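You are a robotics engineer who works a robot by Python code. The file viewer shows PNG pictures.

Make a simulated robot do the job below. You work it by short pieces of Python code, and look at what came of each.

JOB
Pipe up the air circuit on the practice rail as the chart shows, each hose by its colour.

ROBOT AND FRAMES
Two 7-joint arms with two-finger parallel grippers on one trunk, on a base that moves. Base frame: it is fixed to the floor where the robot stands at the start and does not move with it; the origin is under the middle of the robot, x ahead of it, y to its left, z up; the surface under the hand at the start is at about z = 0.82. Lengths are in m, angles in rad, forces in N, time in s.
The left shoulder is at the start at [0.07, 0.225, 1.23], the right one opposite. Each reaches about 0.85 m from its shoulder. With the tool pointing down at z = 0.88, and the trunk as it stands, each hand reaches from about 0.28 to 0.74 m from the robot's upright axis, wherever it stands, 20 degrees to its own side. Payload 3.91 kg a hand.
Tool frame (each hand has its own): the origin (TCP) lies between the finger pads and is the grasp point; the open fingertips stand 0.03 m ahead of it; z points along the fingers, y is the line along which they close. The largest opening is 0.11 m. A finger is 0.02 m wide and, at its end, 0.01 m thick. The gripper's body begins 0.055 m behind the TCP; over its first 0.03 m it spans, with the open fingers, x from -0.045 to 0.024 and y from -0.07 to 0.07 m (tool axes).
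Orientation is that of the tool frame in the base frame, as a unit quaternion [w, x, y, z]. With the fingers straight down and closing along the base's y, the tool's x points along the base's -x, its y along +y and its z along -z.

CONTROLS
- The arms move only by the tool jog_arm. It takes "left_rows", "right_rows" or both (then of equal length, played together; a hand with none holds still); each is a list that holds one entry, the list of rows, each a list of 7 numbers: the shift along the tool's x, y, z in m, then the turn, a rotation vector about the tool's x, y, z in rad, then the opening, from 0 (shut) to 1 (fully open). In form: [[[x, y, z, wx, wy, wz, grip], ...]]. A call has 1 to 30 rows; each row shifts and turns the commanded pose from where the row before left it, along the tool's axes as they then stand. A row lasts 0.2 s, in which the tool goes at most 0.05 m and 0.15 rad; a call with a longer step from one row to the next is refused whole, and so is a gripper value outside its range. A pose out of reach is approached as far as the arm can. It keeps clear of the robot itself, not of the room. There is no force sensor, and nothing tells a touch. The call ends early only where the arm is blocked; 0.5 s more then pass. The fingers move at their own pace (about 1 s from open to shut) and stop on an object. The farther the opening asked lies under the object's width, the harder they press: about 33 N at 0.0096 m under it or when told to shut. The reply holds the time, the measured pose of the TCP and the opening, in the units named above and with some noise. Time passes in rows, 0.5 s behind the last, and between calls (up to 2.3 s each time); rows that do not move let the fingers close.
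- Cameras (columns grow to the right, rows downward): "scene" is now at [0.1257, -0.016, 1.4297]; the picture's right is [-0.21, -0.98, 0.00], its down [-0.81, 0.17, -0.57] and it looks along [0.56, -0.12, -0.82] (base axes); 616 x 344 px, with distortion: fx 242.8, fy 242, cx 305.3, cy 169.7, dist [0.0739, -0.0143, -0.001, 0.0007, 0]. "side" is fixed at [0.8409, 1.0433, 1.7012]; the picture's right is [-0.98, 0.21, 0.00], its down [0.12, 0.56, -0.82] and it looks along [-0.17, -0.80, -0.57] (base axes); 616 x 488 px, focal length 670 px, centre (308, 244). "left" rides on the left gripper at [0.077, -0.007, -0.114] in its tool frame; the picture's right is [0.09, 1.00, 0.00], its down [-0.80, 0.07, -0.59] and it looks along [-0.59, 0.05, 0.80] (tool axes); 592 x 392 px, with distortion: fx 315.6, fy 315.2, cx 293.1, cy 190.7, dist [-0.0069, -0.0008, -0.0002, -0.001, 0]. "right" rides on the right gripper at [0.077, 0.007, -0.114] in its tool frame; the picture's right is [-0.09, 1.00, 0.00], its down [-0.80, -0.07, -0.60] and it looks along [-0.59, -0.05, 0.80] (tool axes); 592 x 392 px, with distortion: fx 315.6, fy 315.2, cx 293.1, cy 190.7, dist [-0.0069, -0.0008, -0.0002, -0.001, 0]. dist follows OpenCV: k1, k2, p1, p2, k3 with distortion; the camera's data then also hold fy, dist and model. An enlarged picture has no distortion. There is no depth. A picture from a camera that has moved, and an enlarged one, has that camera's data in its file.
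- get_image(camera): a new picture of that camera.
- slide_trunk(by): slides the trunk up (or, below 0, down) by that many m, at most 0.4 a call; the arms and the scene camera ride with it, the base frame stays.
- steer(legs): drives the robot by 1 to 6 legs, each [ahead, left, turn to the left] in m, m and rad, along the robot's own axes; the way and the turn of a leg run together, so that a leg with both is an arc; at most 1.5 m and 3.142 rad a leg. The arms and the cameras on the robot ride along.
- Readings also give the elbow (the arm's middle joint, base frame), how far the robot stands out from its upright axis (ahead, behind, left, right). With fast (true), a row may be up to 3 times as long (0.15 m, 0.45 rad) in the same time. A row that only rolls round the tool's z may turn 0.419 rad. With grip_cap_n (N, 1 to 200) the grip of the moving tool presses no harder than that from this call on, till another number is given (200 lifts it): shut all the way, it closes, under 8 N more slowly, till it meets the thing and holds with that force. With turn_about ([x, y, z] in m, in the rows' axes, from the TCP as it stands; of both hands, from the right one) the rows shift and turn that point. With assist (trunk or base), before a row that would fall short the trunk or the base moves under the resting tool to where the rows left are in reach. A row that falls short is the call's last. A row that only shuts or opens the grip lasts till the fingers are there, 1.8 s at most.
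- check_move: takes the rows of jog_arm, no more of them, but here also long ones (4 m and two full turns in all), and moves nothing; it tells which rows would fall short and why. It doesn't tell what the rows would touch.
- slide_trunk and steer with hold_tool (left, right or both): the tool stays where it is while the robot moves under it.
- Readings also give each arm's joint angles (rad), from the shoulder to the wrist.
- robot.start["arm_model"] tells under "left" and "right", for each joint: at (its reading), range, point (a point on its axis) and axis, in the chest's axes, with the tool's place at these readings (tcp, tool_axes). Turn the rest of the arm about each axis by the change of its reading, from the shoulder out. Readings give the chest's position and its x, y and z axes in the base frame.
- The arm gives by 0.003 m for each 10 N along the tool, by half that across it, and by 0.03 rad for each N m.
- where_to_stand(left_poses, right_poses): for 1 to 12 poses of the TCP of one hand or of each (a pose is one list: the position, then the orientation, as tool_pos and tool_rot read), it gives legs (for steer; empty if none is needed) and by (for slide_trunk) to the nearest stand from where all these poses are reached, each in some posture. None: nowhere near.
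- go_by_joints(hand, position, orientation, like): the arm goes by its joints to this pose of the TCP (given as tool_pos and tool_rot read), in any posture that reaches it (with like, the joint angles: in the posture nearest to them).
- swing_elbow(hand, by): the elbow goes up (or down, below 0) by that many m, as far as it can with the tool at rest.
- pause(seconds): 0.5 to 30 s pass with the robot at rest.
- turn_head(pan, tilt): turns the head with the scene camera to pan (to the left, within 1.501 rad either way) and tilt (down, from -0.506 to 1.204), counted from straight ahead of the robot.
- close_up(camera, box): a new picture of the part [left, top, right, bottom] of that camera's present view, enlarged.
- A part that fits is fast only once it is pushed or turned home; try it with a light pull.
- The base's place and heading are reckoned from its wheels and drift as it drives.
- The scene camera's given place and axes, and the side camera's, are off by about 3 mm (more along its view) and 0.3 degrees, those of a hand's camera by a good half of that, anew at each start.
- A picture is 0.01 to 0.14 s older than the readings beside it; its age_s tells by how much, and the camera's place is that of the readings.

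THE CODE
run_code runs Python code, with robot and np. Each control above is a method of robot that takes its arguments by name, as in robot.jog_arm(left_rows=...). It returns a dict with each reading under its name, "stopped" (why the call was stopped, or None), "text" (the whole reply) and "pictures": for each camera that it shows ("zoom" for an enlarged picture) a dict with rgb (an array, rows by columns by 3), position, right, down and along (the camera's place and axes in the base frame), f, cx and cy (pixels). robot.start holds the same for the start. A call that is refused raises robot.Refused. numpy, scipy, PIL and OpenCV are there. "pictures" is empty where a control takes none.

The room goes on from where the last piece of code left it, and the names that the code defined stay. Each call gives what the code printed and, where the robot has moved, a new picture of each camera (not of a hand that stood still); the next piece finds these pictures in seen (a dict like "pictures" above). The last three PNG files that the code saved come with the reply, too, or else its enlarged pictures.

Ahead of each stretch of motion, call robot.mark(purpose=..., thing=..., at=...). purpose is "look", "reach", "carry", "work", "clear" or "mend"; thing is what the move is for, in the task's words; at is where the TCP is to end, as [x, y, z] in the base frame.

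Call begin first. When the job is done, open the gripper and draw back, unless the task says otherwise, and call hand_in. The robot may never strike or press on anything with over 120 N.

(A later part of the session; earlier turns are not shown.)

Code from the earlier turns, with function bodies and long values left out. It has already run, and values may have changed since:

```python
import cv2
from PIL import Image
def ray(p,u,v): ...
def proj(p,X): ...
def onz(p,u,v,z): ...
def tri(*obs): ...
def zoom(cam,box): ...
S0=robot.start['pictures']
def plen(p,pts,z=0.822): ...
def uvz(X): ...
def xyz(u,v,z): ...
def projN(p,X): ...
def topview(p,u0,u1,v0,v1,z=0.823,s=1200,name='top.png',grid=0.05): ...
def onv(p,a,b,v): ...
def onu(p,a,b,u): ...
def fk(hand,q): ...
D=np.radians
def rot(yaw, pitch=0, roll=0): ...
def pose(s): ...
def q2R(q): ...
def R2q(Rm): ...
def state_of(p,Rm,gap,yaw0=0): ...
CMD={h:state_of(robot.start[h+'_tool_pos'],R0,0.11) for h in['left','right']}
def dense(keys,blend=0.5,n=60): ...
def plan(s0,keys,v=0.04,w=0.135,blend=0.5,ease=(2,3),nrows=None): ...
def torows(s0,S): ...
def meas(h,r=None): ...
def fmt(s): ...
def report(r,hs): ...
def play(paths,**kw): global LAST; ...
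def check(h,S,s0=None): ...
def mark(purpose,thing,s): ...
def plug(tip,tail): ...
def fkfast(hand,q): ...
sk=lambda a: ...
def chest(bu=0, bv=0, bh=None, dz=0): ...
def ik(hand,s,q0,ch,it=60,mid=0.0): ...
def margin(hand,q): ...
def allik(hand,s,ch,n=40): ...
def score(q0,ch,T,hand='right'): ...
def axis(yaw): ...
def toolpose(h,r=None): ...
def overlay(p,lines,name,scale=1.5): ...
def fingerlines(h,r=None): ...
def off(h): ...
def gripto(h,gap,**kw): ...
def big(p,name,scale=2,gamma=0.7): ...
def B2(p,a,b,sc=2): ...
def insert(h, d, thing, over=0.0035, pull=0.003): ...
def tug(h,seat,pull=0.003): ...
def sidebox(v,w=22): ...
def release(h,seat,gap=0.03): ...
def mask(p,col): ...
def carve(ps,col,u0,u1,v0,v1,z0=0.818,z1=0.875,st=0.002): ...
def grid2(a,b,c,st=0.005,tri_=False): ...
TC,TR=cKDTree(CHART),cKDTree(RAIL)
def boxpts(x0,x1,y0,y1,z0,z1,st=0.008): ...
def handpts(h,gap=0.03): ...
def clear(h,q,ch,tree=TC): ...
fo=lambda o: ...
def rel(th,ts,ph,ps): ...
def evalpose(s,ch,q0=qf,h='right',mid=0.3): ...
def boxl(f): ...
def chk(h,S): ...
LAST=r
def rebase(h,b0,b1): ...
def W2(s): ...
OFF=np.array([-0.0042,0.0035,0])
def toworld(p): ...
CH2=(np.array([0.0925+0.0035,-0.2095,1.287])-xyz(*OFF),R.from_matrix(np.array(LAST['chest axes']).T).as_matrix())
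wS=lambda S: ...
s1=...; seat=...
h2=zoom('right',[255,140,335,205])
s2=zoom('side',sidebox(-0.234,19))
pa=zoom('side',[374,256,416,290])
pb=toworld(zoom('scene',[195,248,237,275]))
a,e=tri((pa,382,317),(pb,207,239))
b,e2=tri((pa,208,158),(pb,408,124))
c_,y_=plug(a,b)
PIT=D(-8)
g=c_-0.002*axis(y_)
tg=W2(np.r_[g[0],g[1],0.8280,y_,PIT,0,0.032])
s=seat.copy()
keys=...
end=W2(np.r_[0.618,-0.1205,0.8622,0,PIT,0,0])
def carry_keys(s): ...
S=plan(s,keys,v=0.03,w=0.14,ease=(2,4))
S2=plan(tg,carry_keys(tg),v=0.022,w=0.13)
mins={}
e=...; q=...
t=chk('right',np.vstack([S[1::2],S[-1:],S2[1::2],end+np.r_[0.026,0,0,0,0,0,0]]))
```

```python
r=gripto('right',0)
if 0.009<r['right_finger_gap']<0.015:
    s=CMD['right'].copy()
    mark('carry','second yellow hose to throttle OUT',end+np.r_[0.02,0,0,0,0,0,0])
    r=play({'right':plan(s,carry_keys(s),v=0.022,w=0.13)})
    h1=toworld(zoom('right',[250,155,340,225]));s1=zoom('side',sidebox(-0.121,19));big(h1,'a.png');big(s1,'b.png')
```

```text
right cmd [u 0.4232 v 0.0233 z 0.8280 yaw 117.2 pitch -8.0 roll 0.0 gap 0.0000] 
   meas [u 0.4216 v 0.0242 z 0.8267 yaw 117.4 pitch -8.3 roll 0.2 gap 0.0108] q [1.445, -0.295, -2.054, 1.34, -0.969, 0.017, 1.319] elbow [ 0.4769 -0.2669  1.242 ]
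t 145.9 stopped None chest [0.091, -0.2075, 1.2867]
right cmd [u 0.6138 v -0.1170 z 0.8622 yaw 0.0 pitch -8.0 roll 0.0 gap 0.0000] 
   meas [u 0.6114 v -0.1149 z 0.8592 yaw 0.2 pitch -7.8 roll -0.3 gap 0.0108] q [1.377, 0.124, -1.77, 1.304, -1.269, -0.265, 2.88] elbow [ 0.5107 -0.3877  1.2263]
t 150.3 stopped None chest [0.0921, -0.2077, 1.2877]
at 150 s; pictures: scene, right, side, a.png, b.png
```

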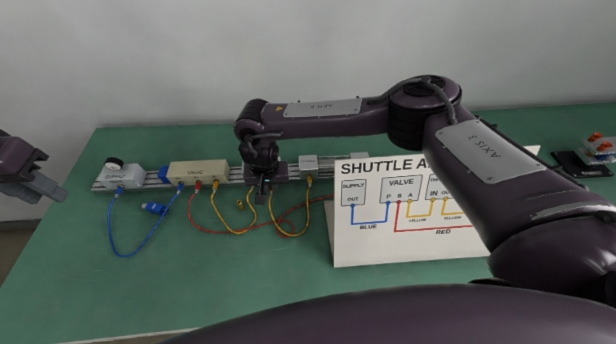

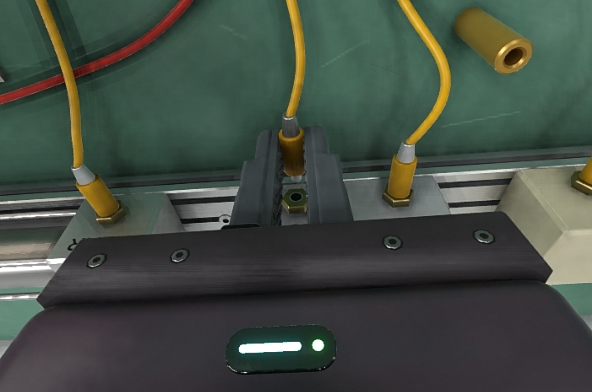

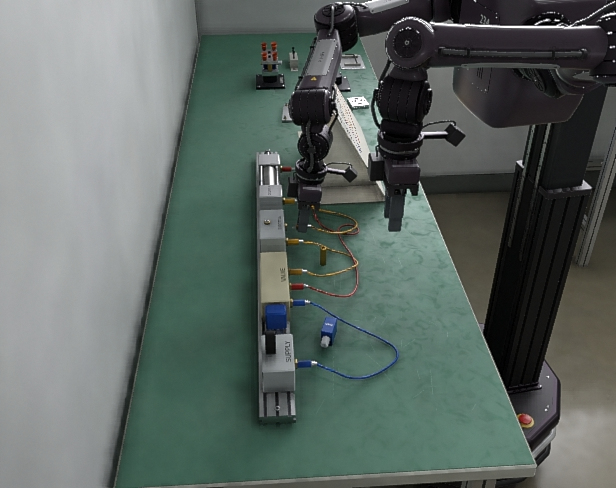

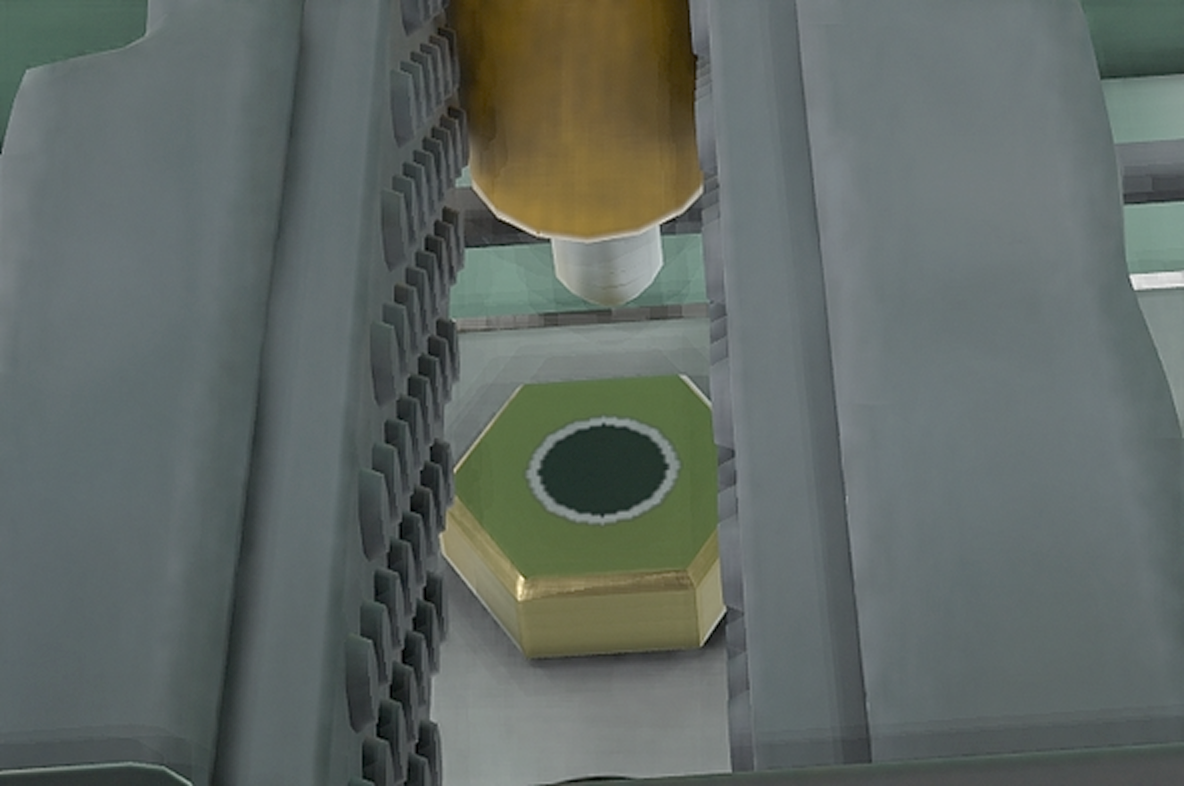

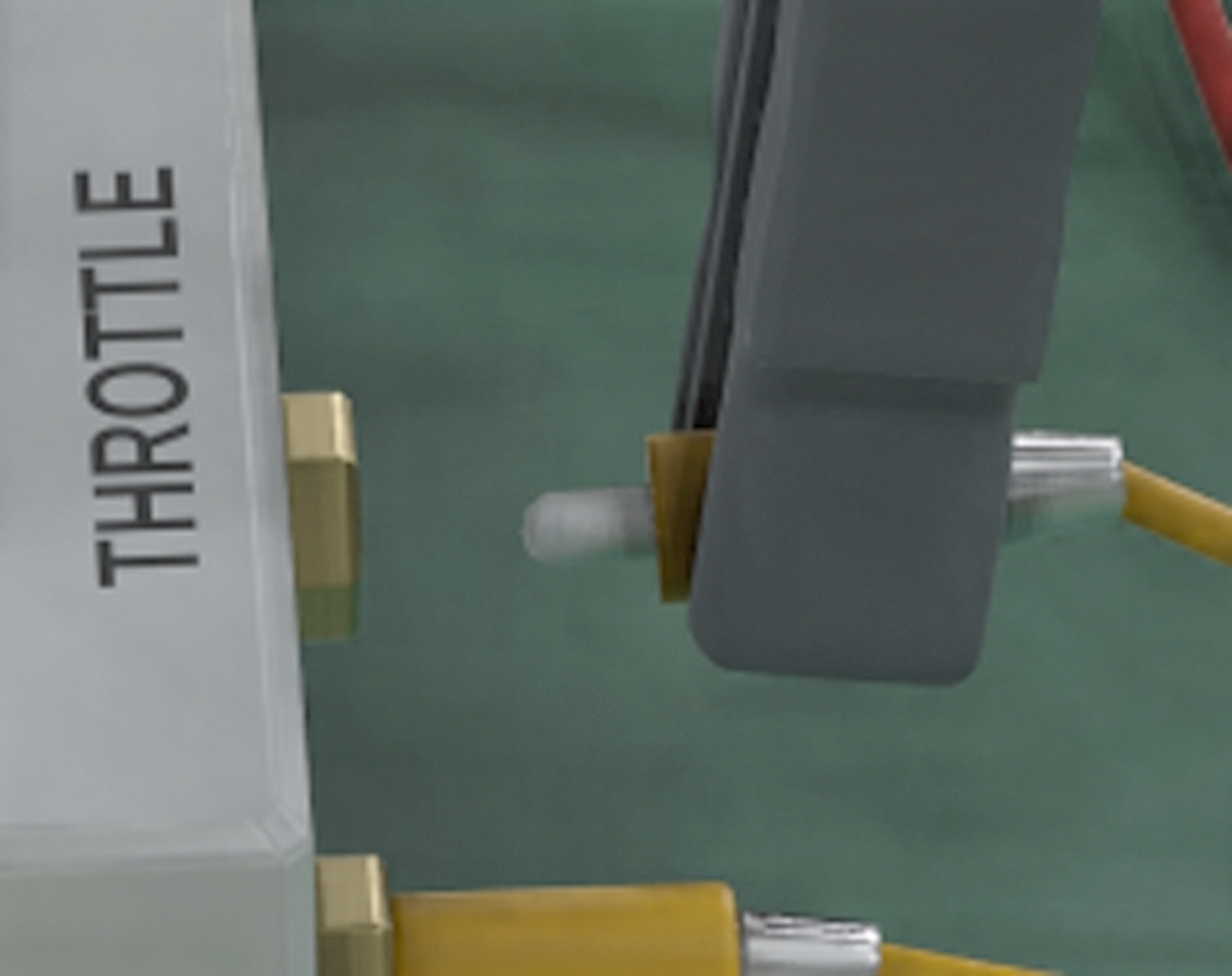

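```python
d=rel((607,252),(560,526),(603,470),(360,516))
t_=uvz(tri(B2(h1,607,252),B2(s1,560,526))[0]);k_=onv(*B2(s1,1124,477),t_[1])
tilt=np.arctan2(k_[2]-t_[2],t_[0]-k_[0]);print('tip down by',np.degrees(tilt))
if np.abs(d[1:]).max()<0.0035 and abs(tilt)<D(6):
    s=CMD['right'].copy();L=d[0]+0.0067;free=d[0]-0.003;lev=t_[0]-(meas('right')[0]-OFF[0]);print(lev)
    corr=np.r_[0,d[1],d[2]-lev*tilt,0,-tilt,0,0]
    seat=s+corr+np.r_[L,0,0,0,0,0,0]
    us=[free*0.3,free*0.7,free];bs=[0.6,1,1];n=int(np.ceil((L+0.0075-free)/0.003));us+=list(np.linspace(free,L+0.0075,n+1)[1:]);bs+=[1]*n
    S=np.array([s+corr*b+np.r_[a,0,0,0,0,0,0] for a,b in zip(us,bs)])
    t=chk('right',S);print(t)
    if 'every row' in t:
        mark('work','second yellow hose into throttle OUT',seat)
        r=play({'right':S})
        s1=zoom('side',sidebox(-0.121,19));big(s1,'a.png',2)
```

```text
tip [ 0.6358 -0.1194  0.8586] [0.0011 0.0011] port [ 0.6502 -0.1207  0.8594] [0.0011 0.0011] port-tip [14.3384 -1.2504  0.7938]
tip down by 1.897755111237148
0.020245849146603545
every row is in reach
right cmd [u 0.6423 v -0.1183 z 0.8623 yaw 0.0 pitch -9.9 roll 0.0 gap 0.0000] 
   meas [u 0.6339 v -0.1168 z 0.8597 yaw 0.5 pitch -8.9 roll -0.4 gap 0.0108] q [1.381, 0.101, -1.775, 1.211, -1.25, -0.25, 2.808] elbow [ 0.51   -0.3784  1.2281]
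t 152.4 stopped None chest [0.0874, -0.2082, 1.2882]
at 152 s; pictures: scene, right, side, a.png
```

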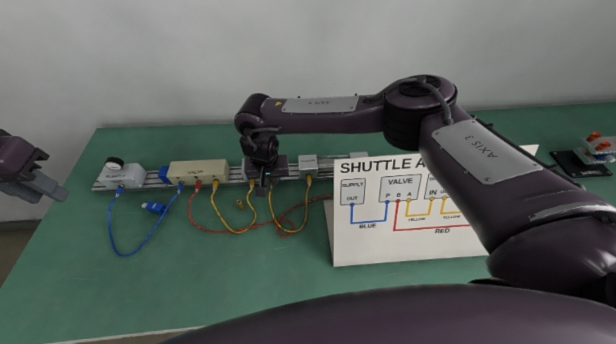

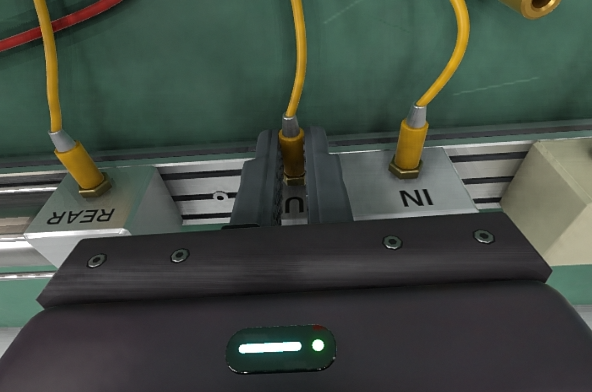

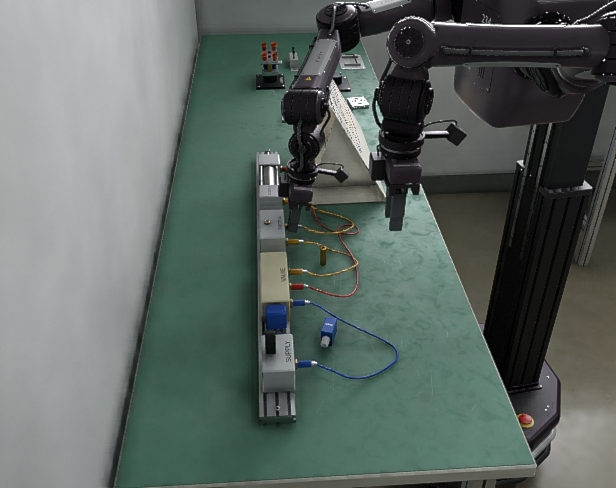

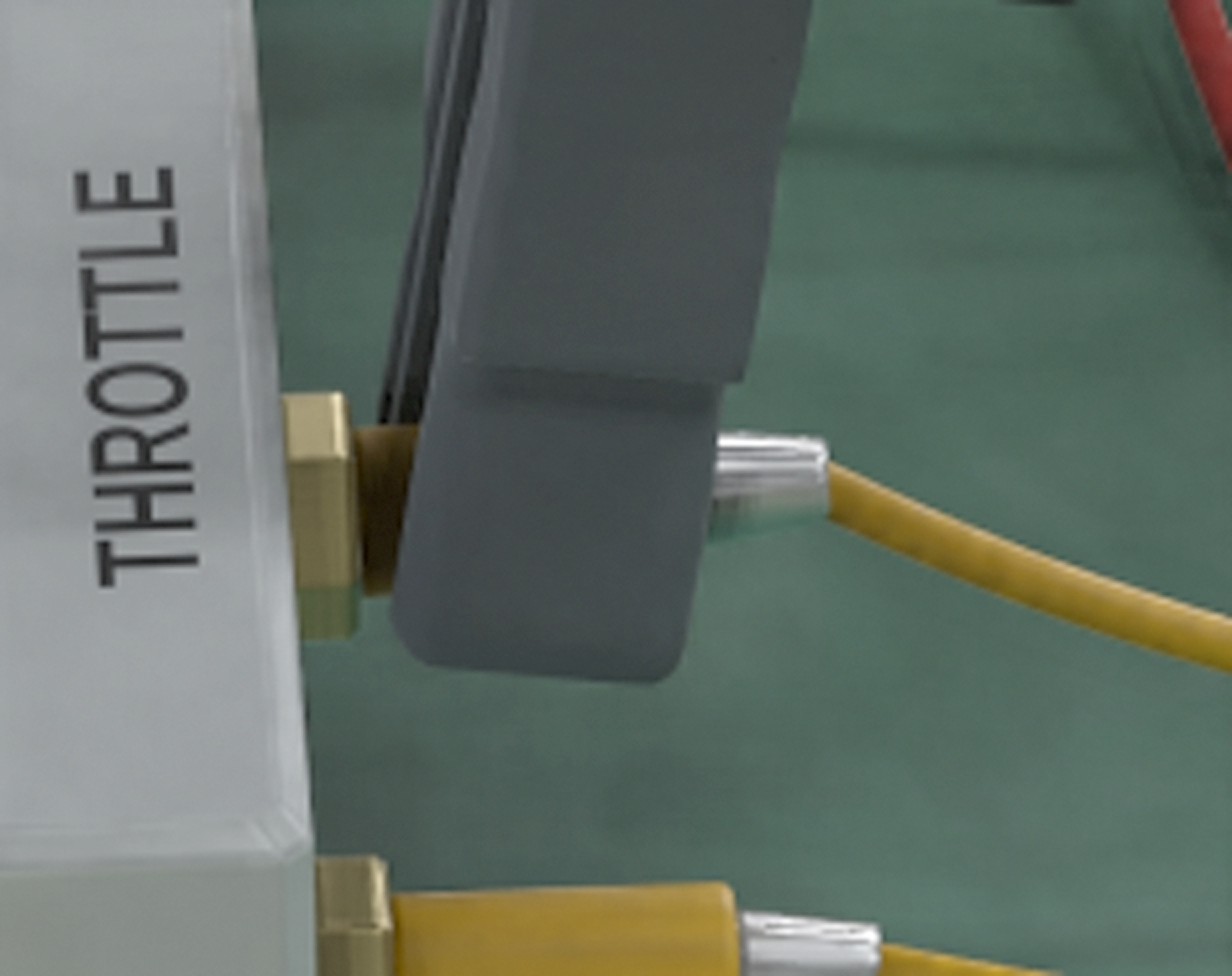

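```python
print('nut',onv(*B2(s1,360,516),-0.121),'tail',onv(*B2(s1,829,478),-0.121))
tug('right',seat,0.0045)
s2=zoom('side',sidebox(-0.121,19));big(s2,'a.png',2)
```

```text
nut [ 0.6495 -0.121   0.8582] tail [ 0.6156 -0.121   0.8599]
right cmd [u 0.6303 v -0.1183 z 0.8623 yaw 0.0 pitch -9.9 roll 0.0 gap 0.0000] 
   meas [u 0.6338 v -0.1167 z 0.8594 yaw 0.3 pitch -9.9 roll -0.2 gap 0.0108] q [1.4, 0.115, -1.798, 1.269, -1.237, -0.264, 2.861] elbow [ 0.509  -0.3849  1.2303]
t 153.1 stopped None chest [0.0939, -0.208, 1.2851]
at 153 s; pictures: scene, left, side, a.png
```

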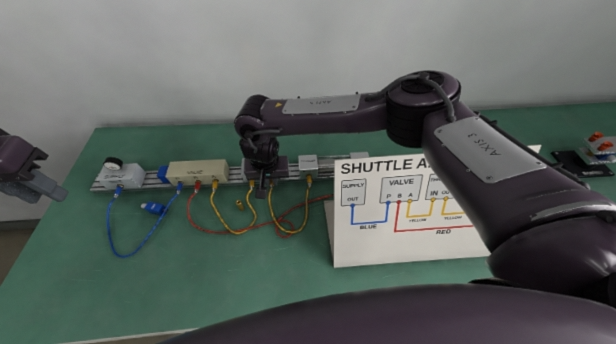

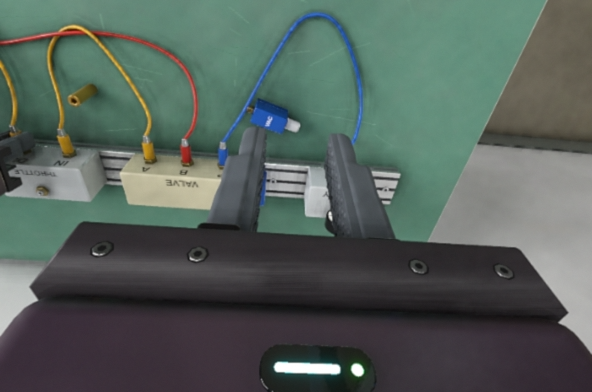

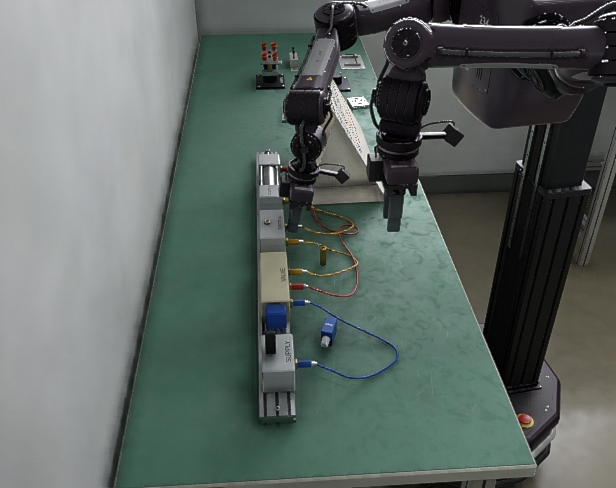

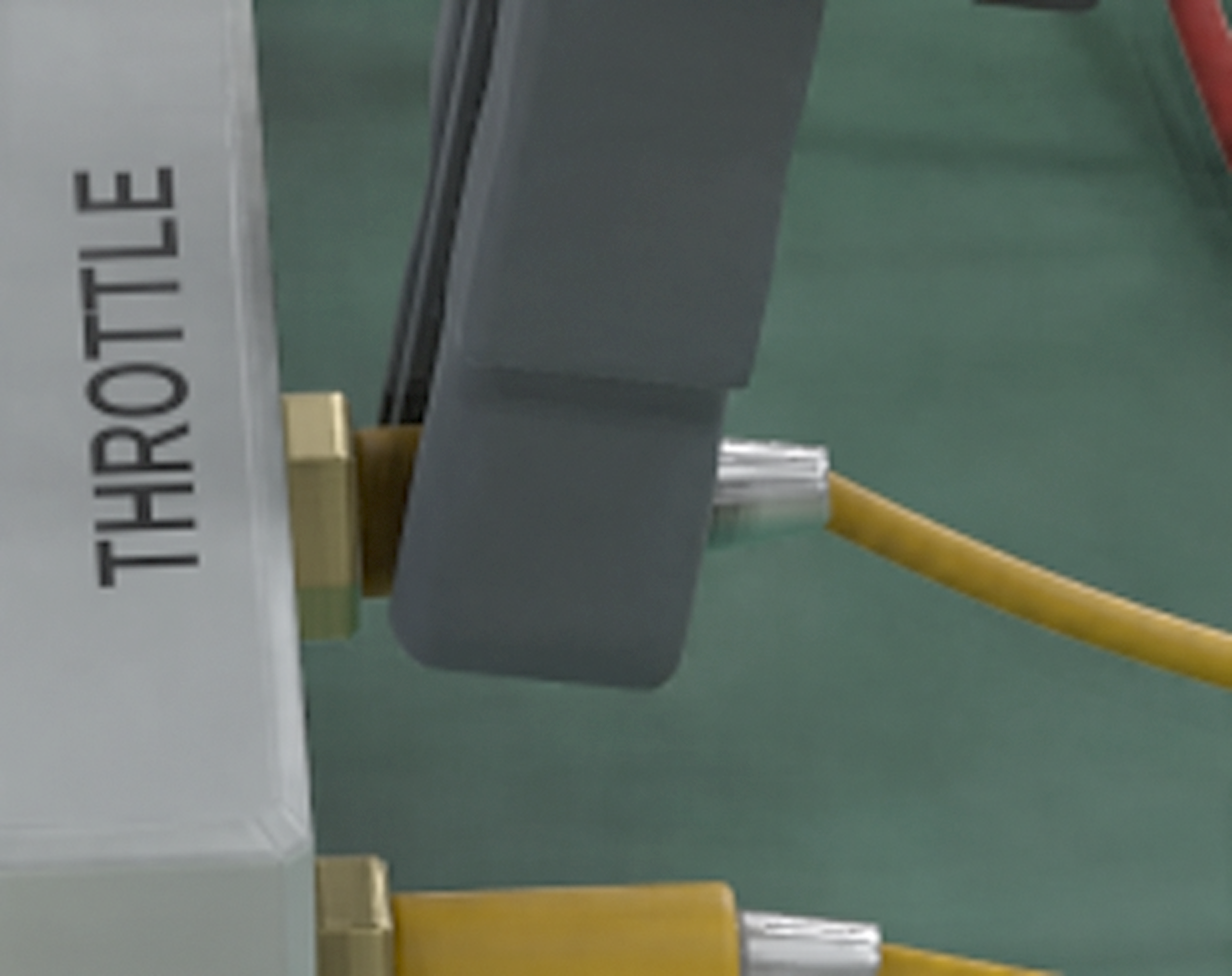

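```python
s=seat.copy();s[6]=0.028
keys=[s+np.r_[-0.005,0,0.08,D(3),0,0,0.002],W2(np.r_[0.53,-0.11,1.06,D(40),D(-4),0,0.11])]
S=plan(s,keys,v=0.035,w=0.13)
q=np.array(LAST['right_joint angles']);mins={}
for s_ in S:
    w_=s_.copy();w_[:3]-=OFF
    q,e,W=ik('right',w_,q,CH2,mid=0.05,it=30);o=clear('right',q,CH2)
    for k,v in o.items():mins[k]=min(mins.get(k,9),v)
t=chk('right',S);print(fo(mins),t)
if 'every row' in t and min(mins.values())>0.03:
    mark('clear','second yellow hose',keys[-1])
    release('right',seat,0.028)
    r=play({'right':plan(CMD['right'],keys,v=0.035,w=0.13)})
    f1=zoom('side',[255,265,385,385]);f2=zoom('side',[255,155,375,260]);f3=zoom('scene',[85,145,345,270])
    big(f1,'a.png',1.6,0.9);big(f2,'b.png',1.6,0.9);big(f3,'c.png',2,0.8)
```

```text
fing 0.131 body 0.087 cam 0.130 wrist 0.114 fore 0.067 upper 0.089 every row is in reach
right cmd [u 0.6338 v -0.1183 z 0.8623 yaw 0.0 pitch -9.9 roll 0.0 gap 0.0280] 
   meas [u 0.6327 v -0.1151 z 0.8606 yaw 0.2 pitch -9.5 roll -0.3 gap 0.0282] q [1.398, 0.11, -1.796, 1.253, -1.239, -0.251, 2.85] elbow [ 0.5101 -0.3826  1.2322]
t 154.0 stopped None chest [0.0935, -0.2084, 1.2869]
right cmd [u 0.5258 v -0.1065 z 1.0600 yaw 40.0 pitch -4.0 roll 0.0 gap 0.1100] 
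   meas [u 0.5241 v -0.1061 z 1.0592 yaw 40.3 pitch -3.9 roll -0.2 gap 0.1096] q [2.009, 0.169, -1.826, 1.806, -1.262, 0.312, 2.655] elbow [ 0.4914 -0.4042  1.4081]
t 156.5 stopped None chest [0.0932, -0.2082, 1.288]
at 156 s; pictures: scene, right, side, a.png, b.png, c.png
```

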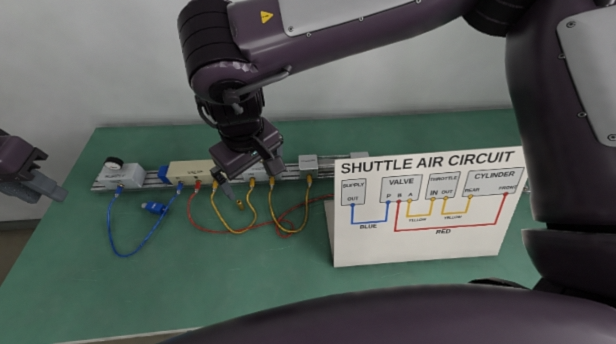

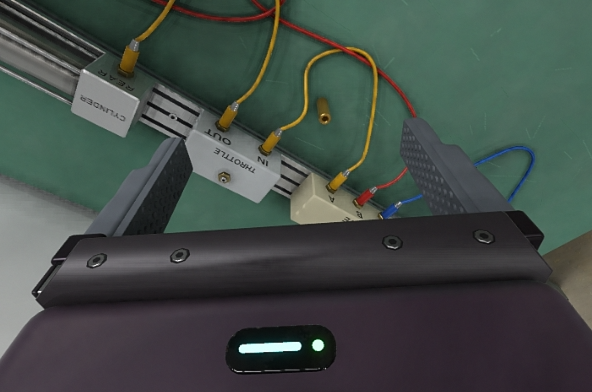

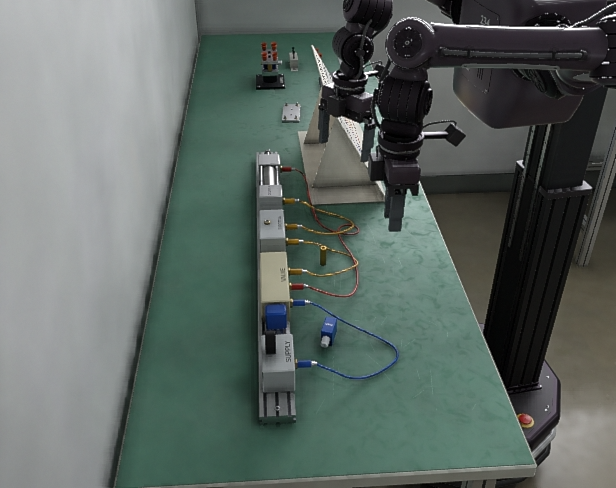

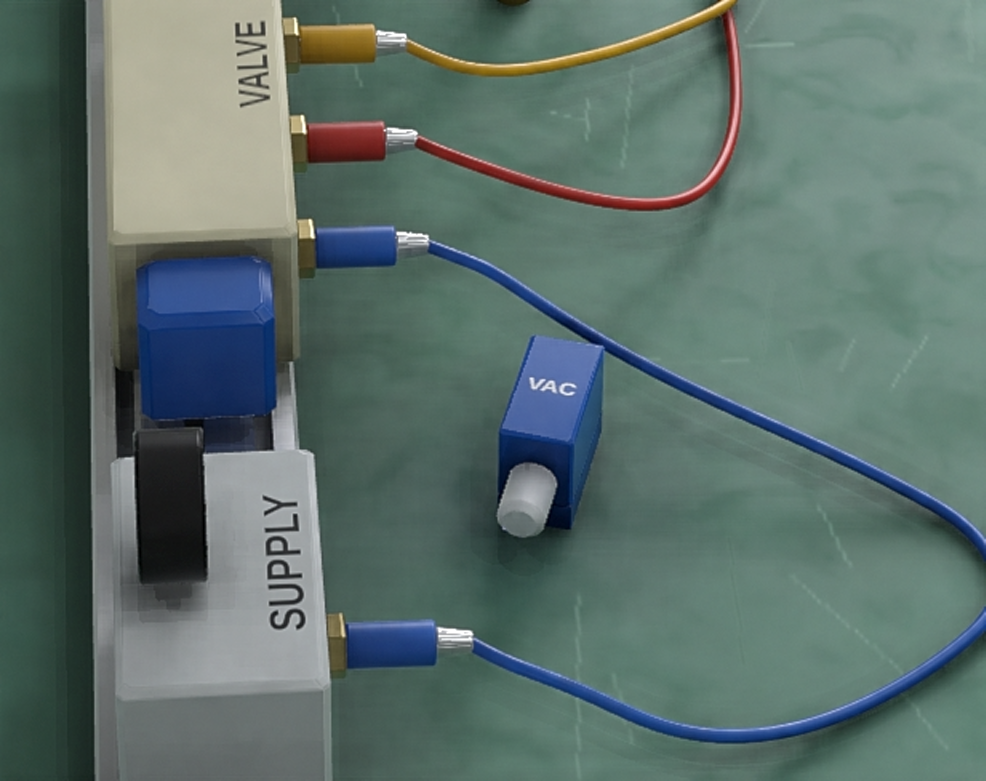

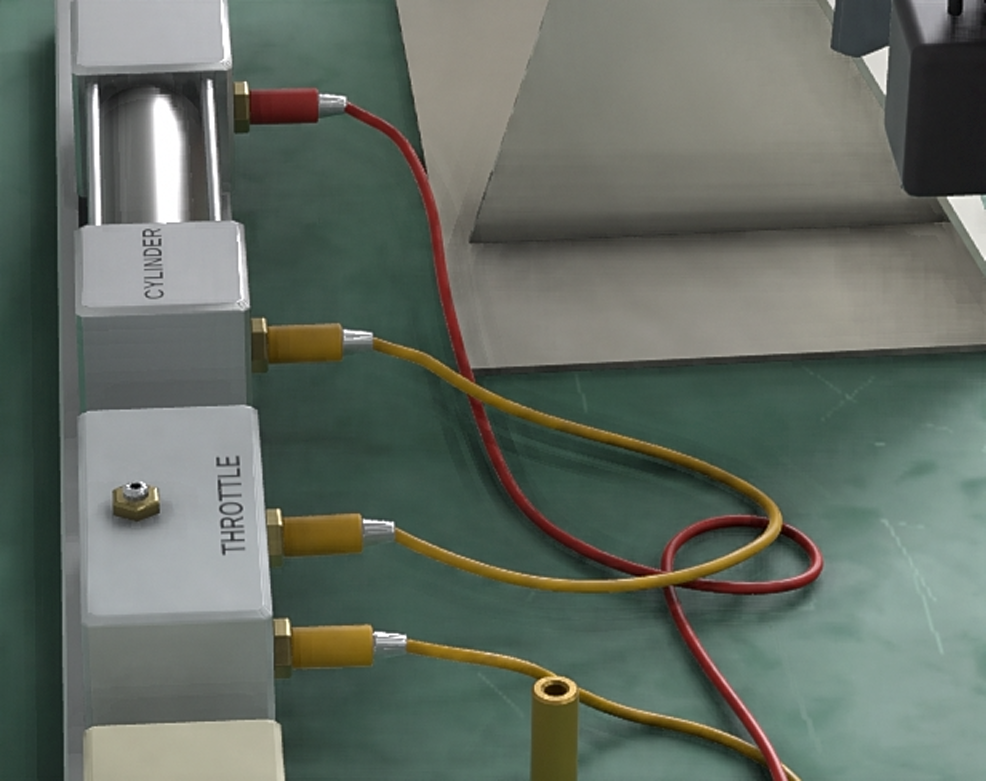

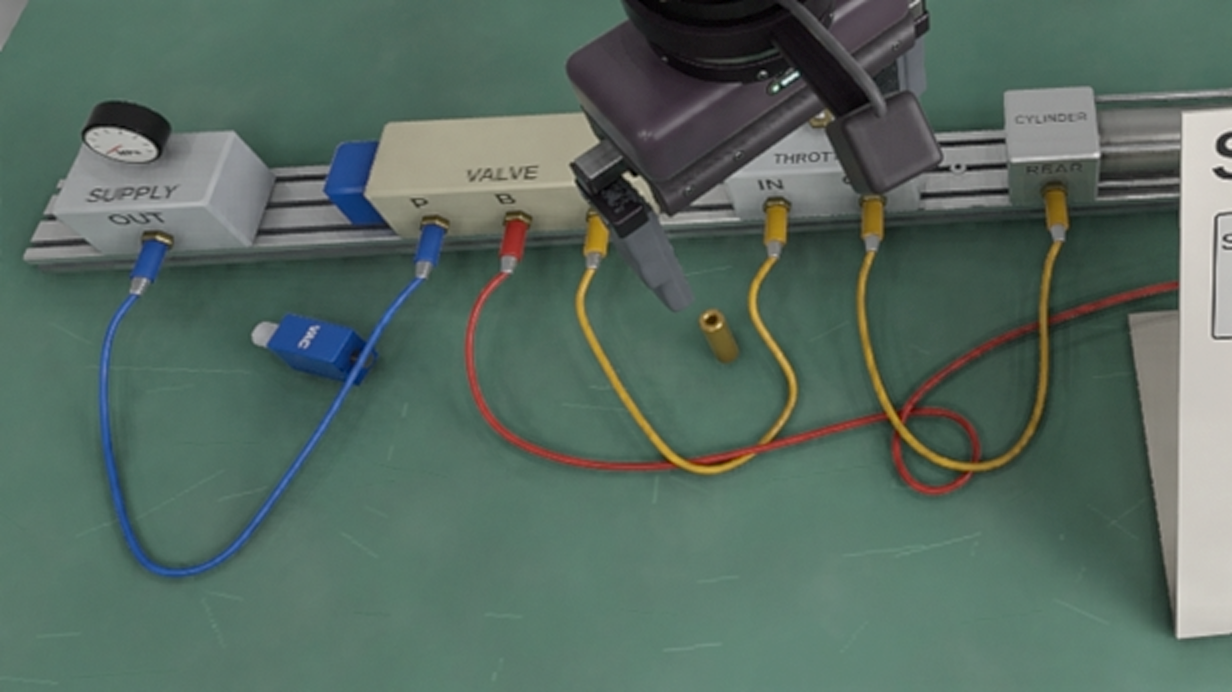

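```python
now=robot.get_image(camera='side')['pictures']['side']['rgb'];old=S0['side']['rgb']
G=lambda a:cv2.cvtColor(np.ascontiguousarray(a),cv2.COLOR_RGB2GRAY).astype(np.float32)
for nm,(l,t,r_,b) in dict(vac=(318,320,340,350),standoff=(317,248,329,268),plate=(279,99,303,126),sample=(252,38,288,92),chart=(296,150,330,200),rail=(255,330,298,425)).items():
    m=cv2.matchTemplate(G(now)[t-6:b+6,l-6:r_+6],G(old)[t:b,l:r_],cv2.TM_CCOEFF_NORMED);_,v,_,loc=cv2.minMaxLoc(m);print(nm,'shift px',(loc[0]-6,loc[1]-6),'match %.2f'%v)
Image.fromarray(cv2.resize(np.hstack([old[20:440,230:430],now[20:440,230:430]]),None,fx=2,fy=2,interpolation=cv2.INTER_CUBIC)).save('a.png')
```

```text
vac shift px (0, 0) match 0.98
standoff shift px (0, 0) match 0.95
plate shift px (0, 0) match 0.98
sample shift px (0, 0) match 1.00
chart shift px (0, 0) match 0.96
rail shift px (0, 0) match 0.99
at 156 s; pictures: a.png
```

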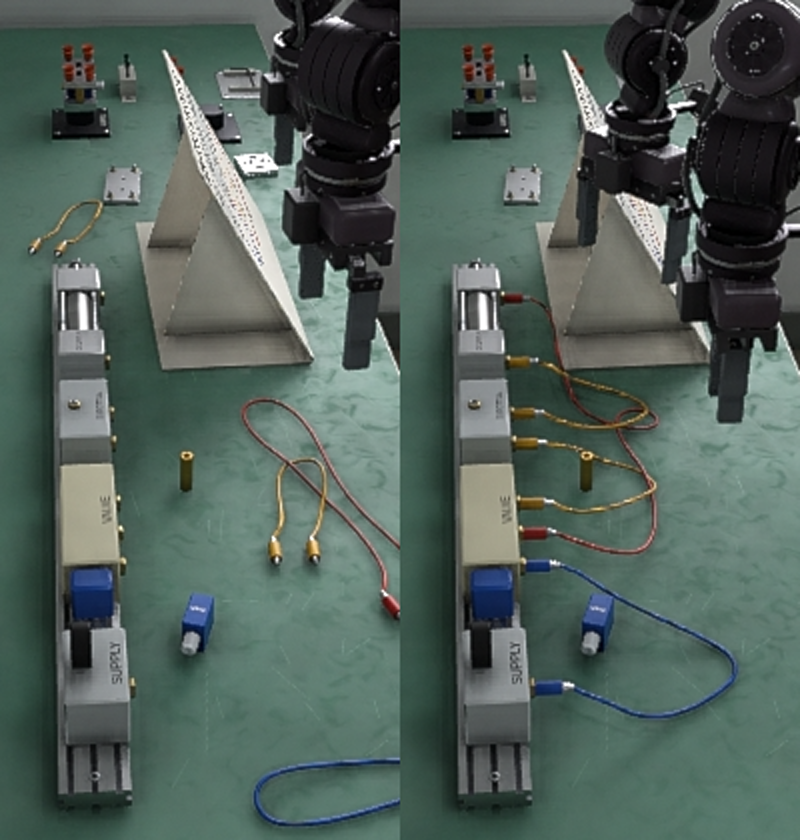

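Request:
hand_in()

```text
Handed in.
```

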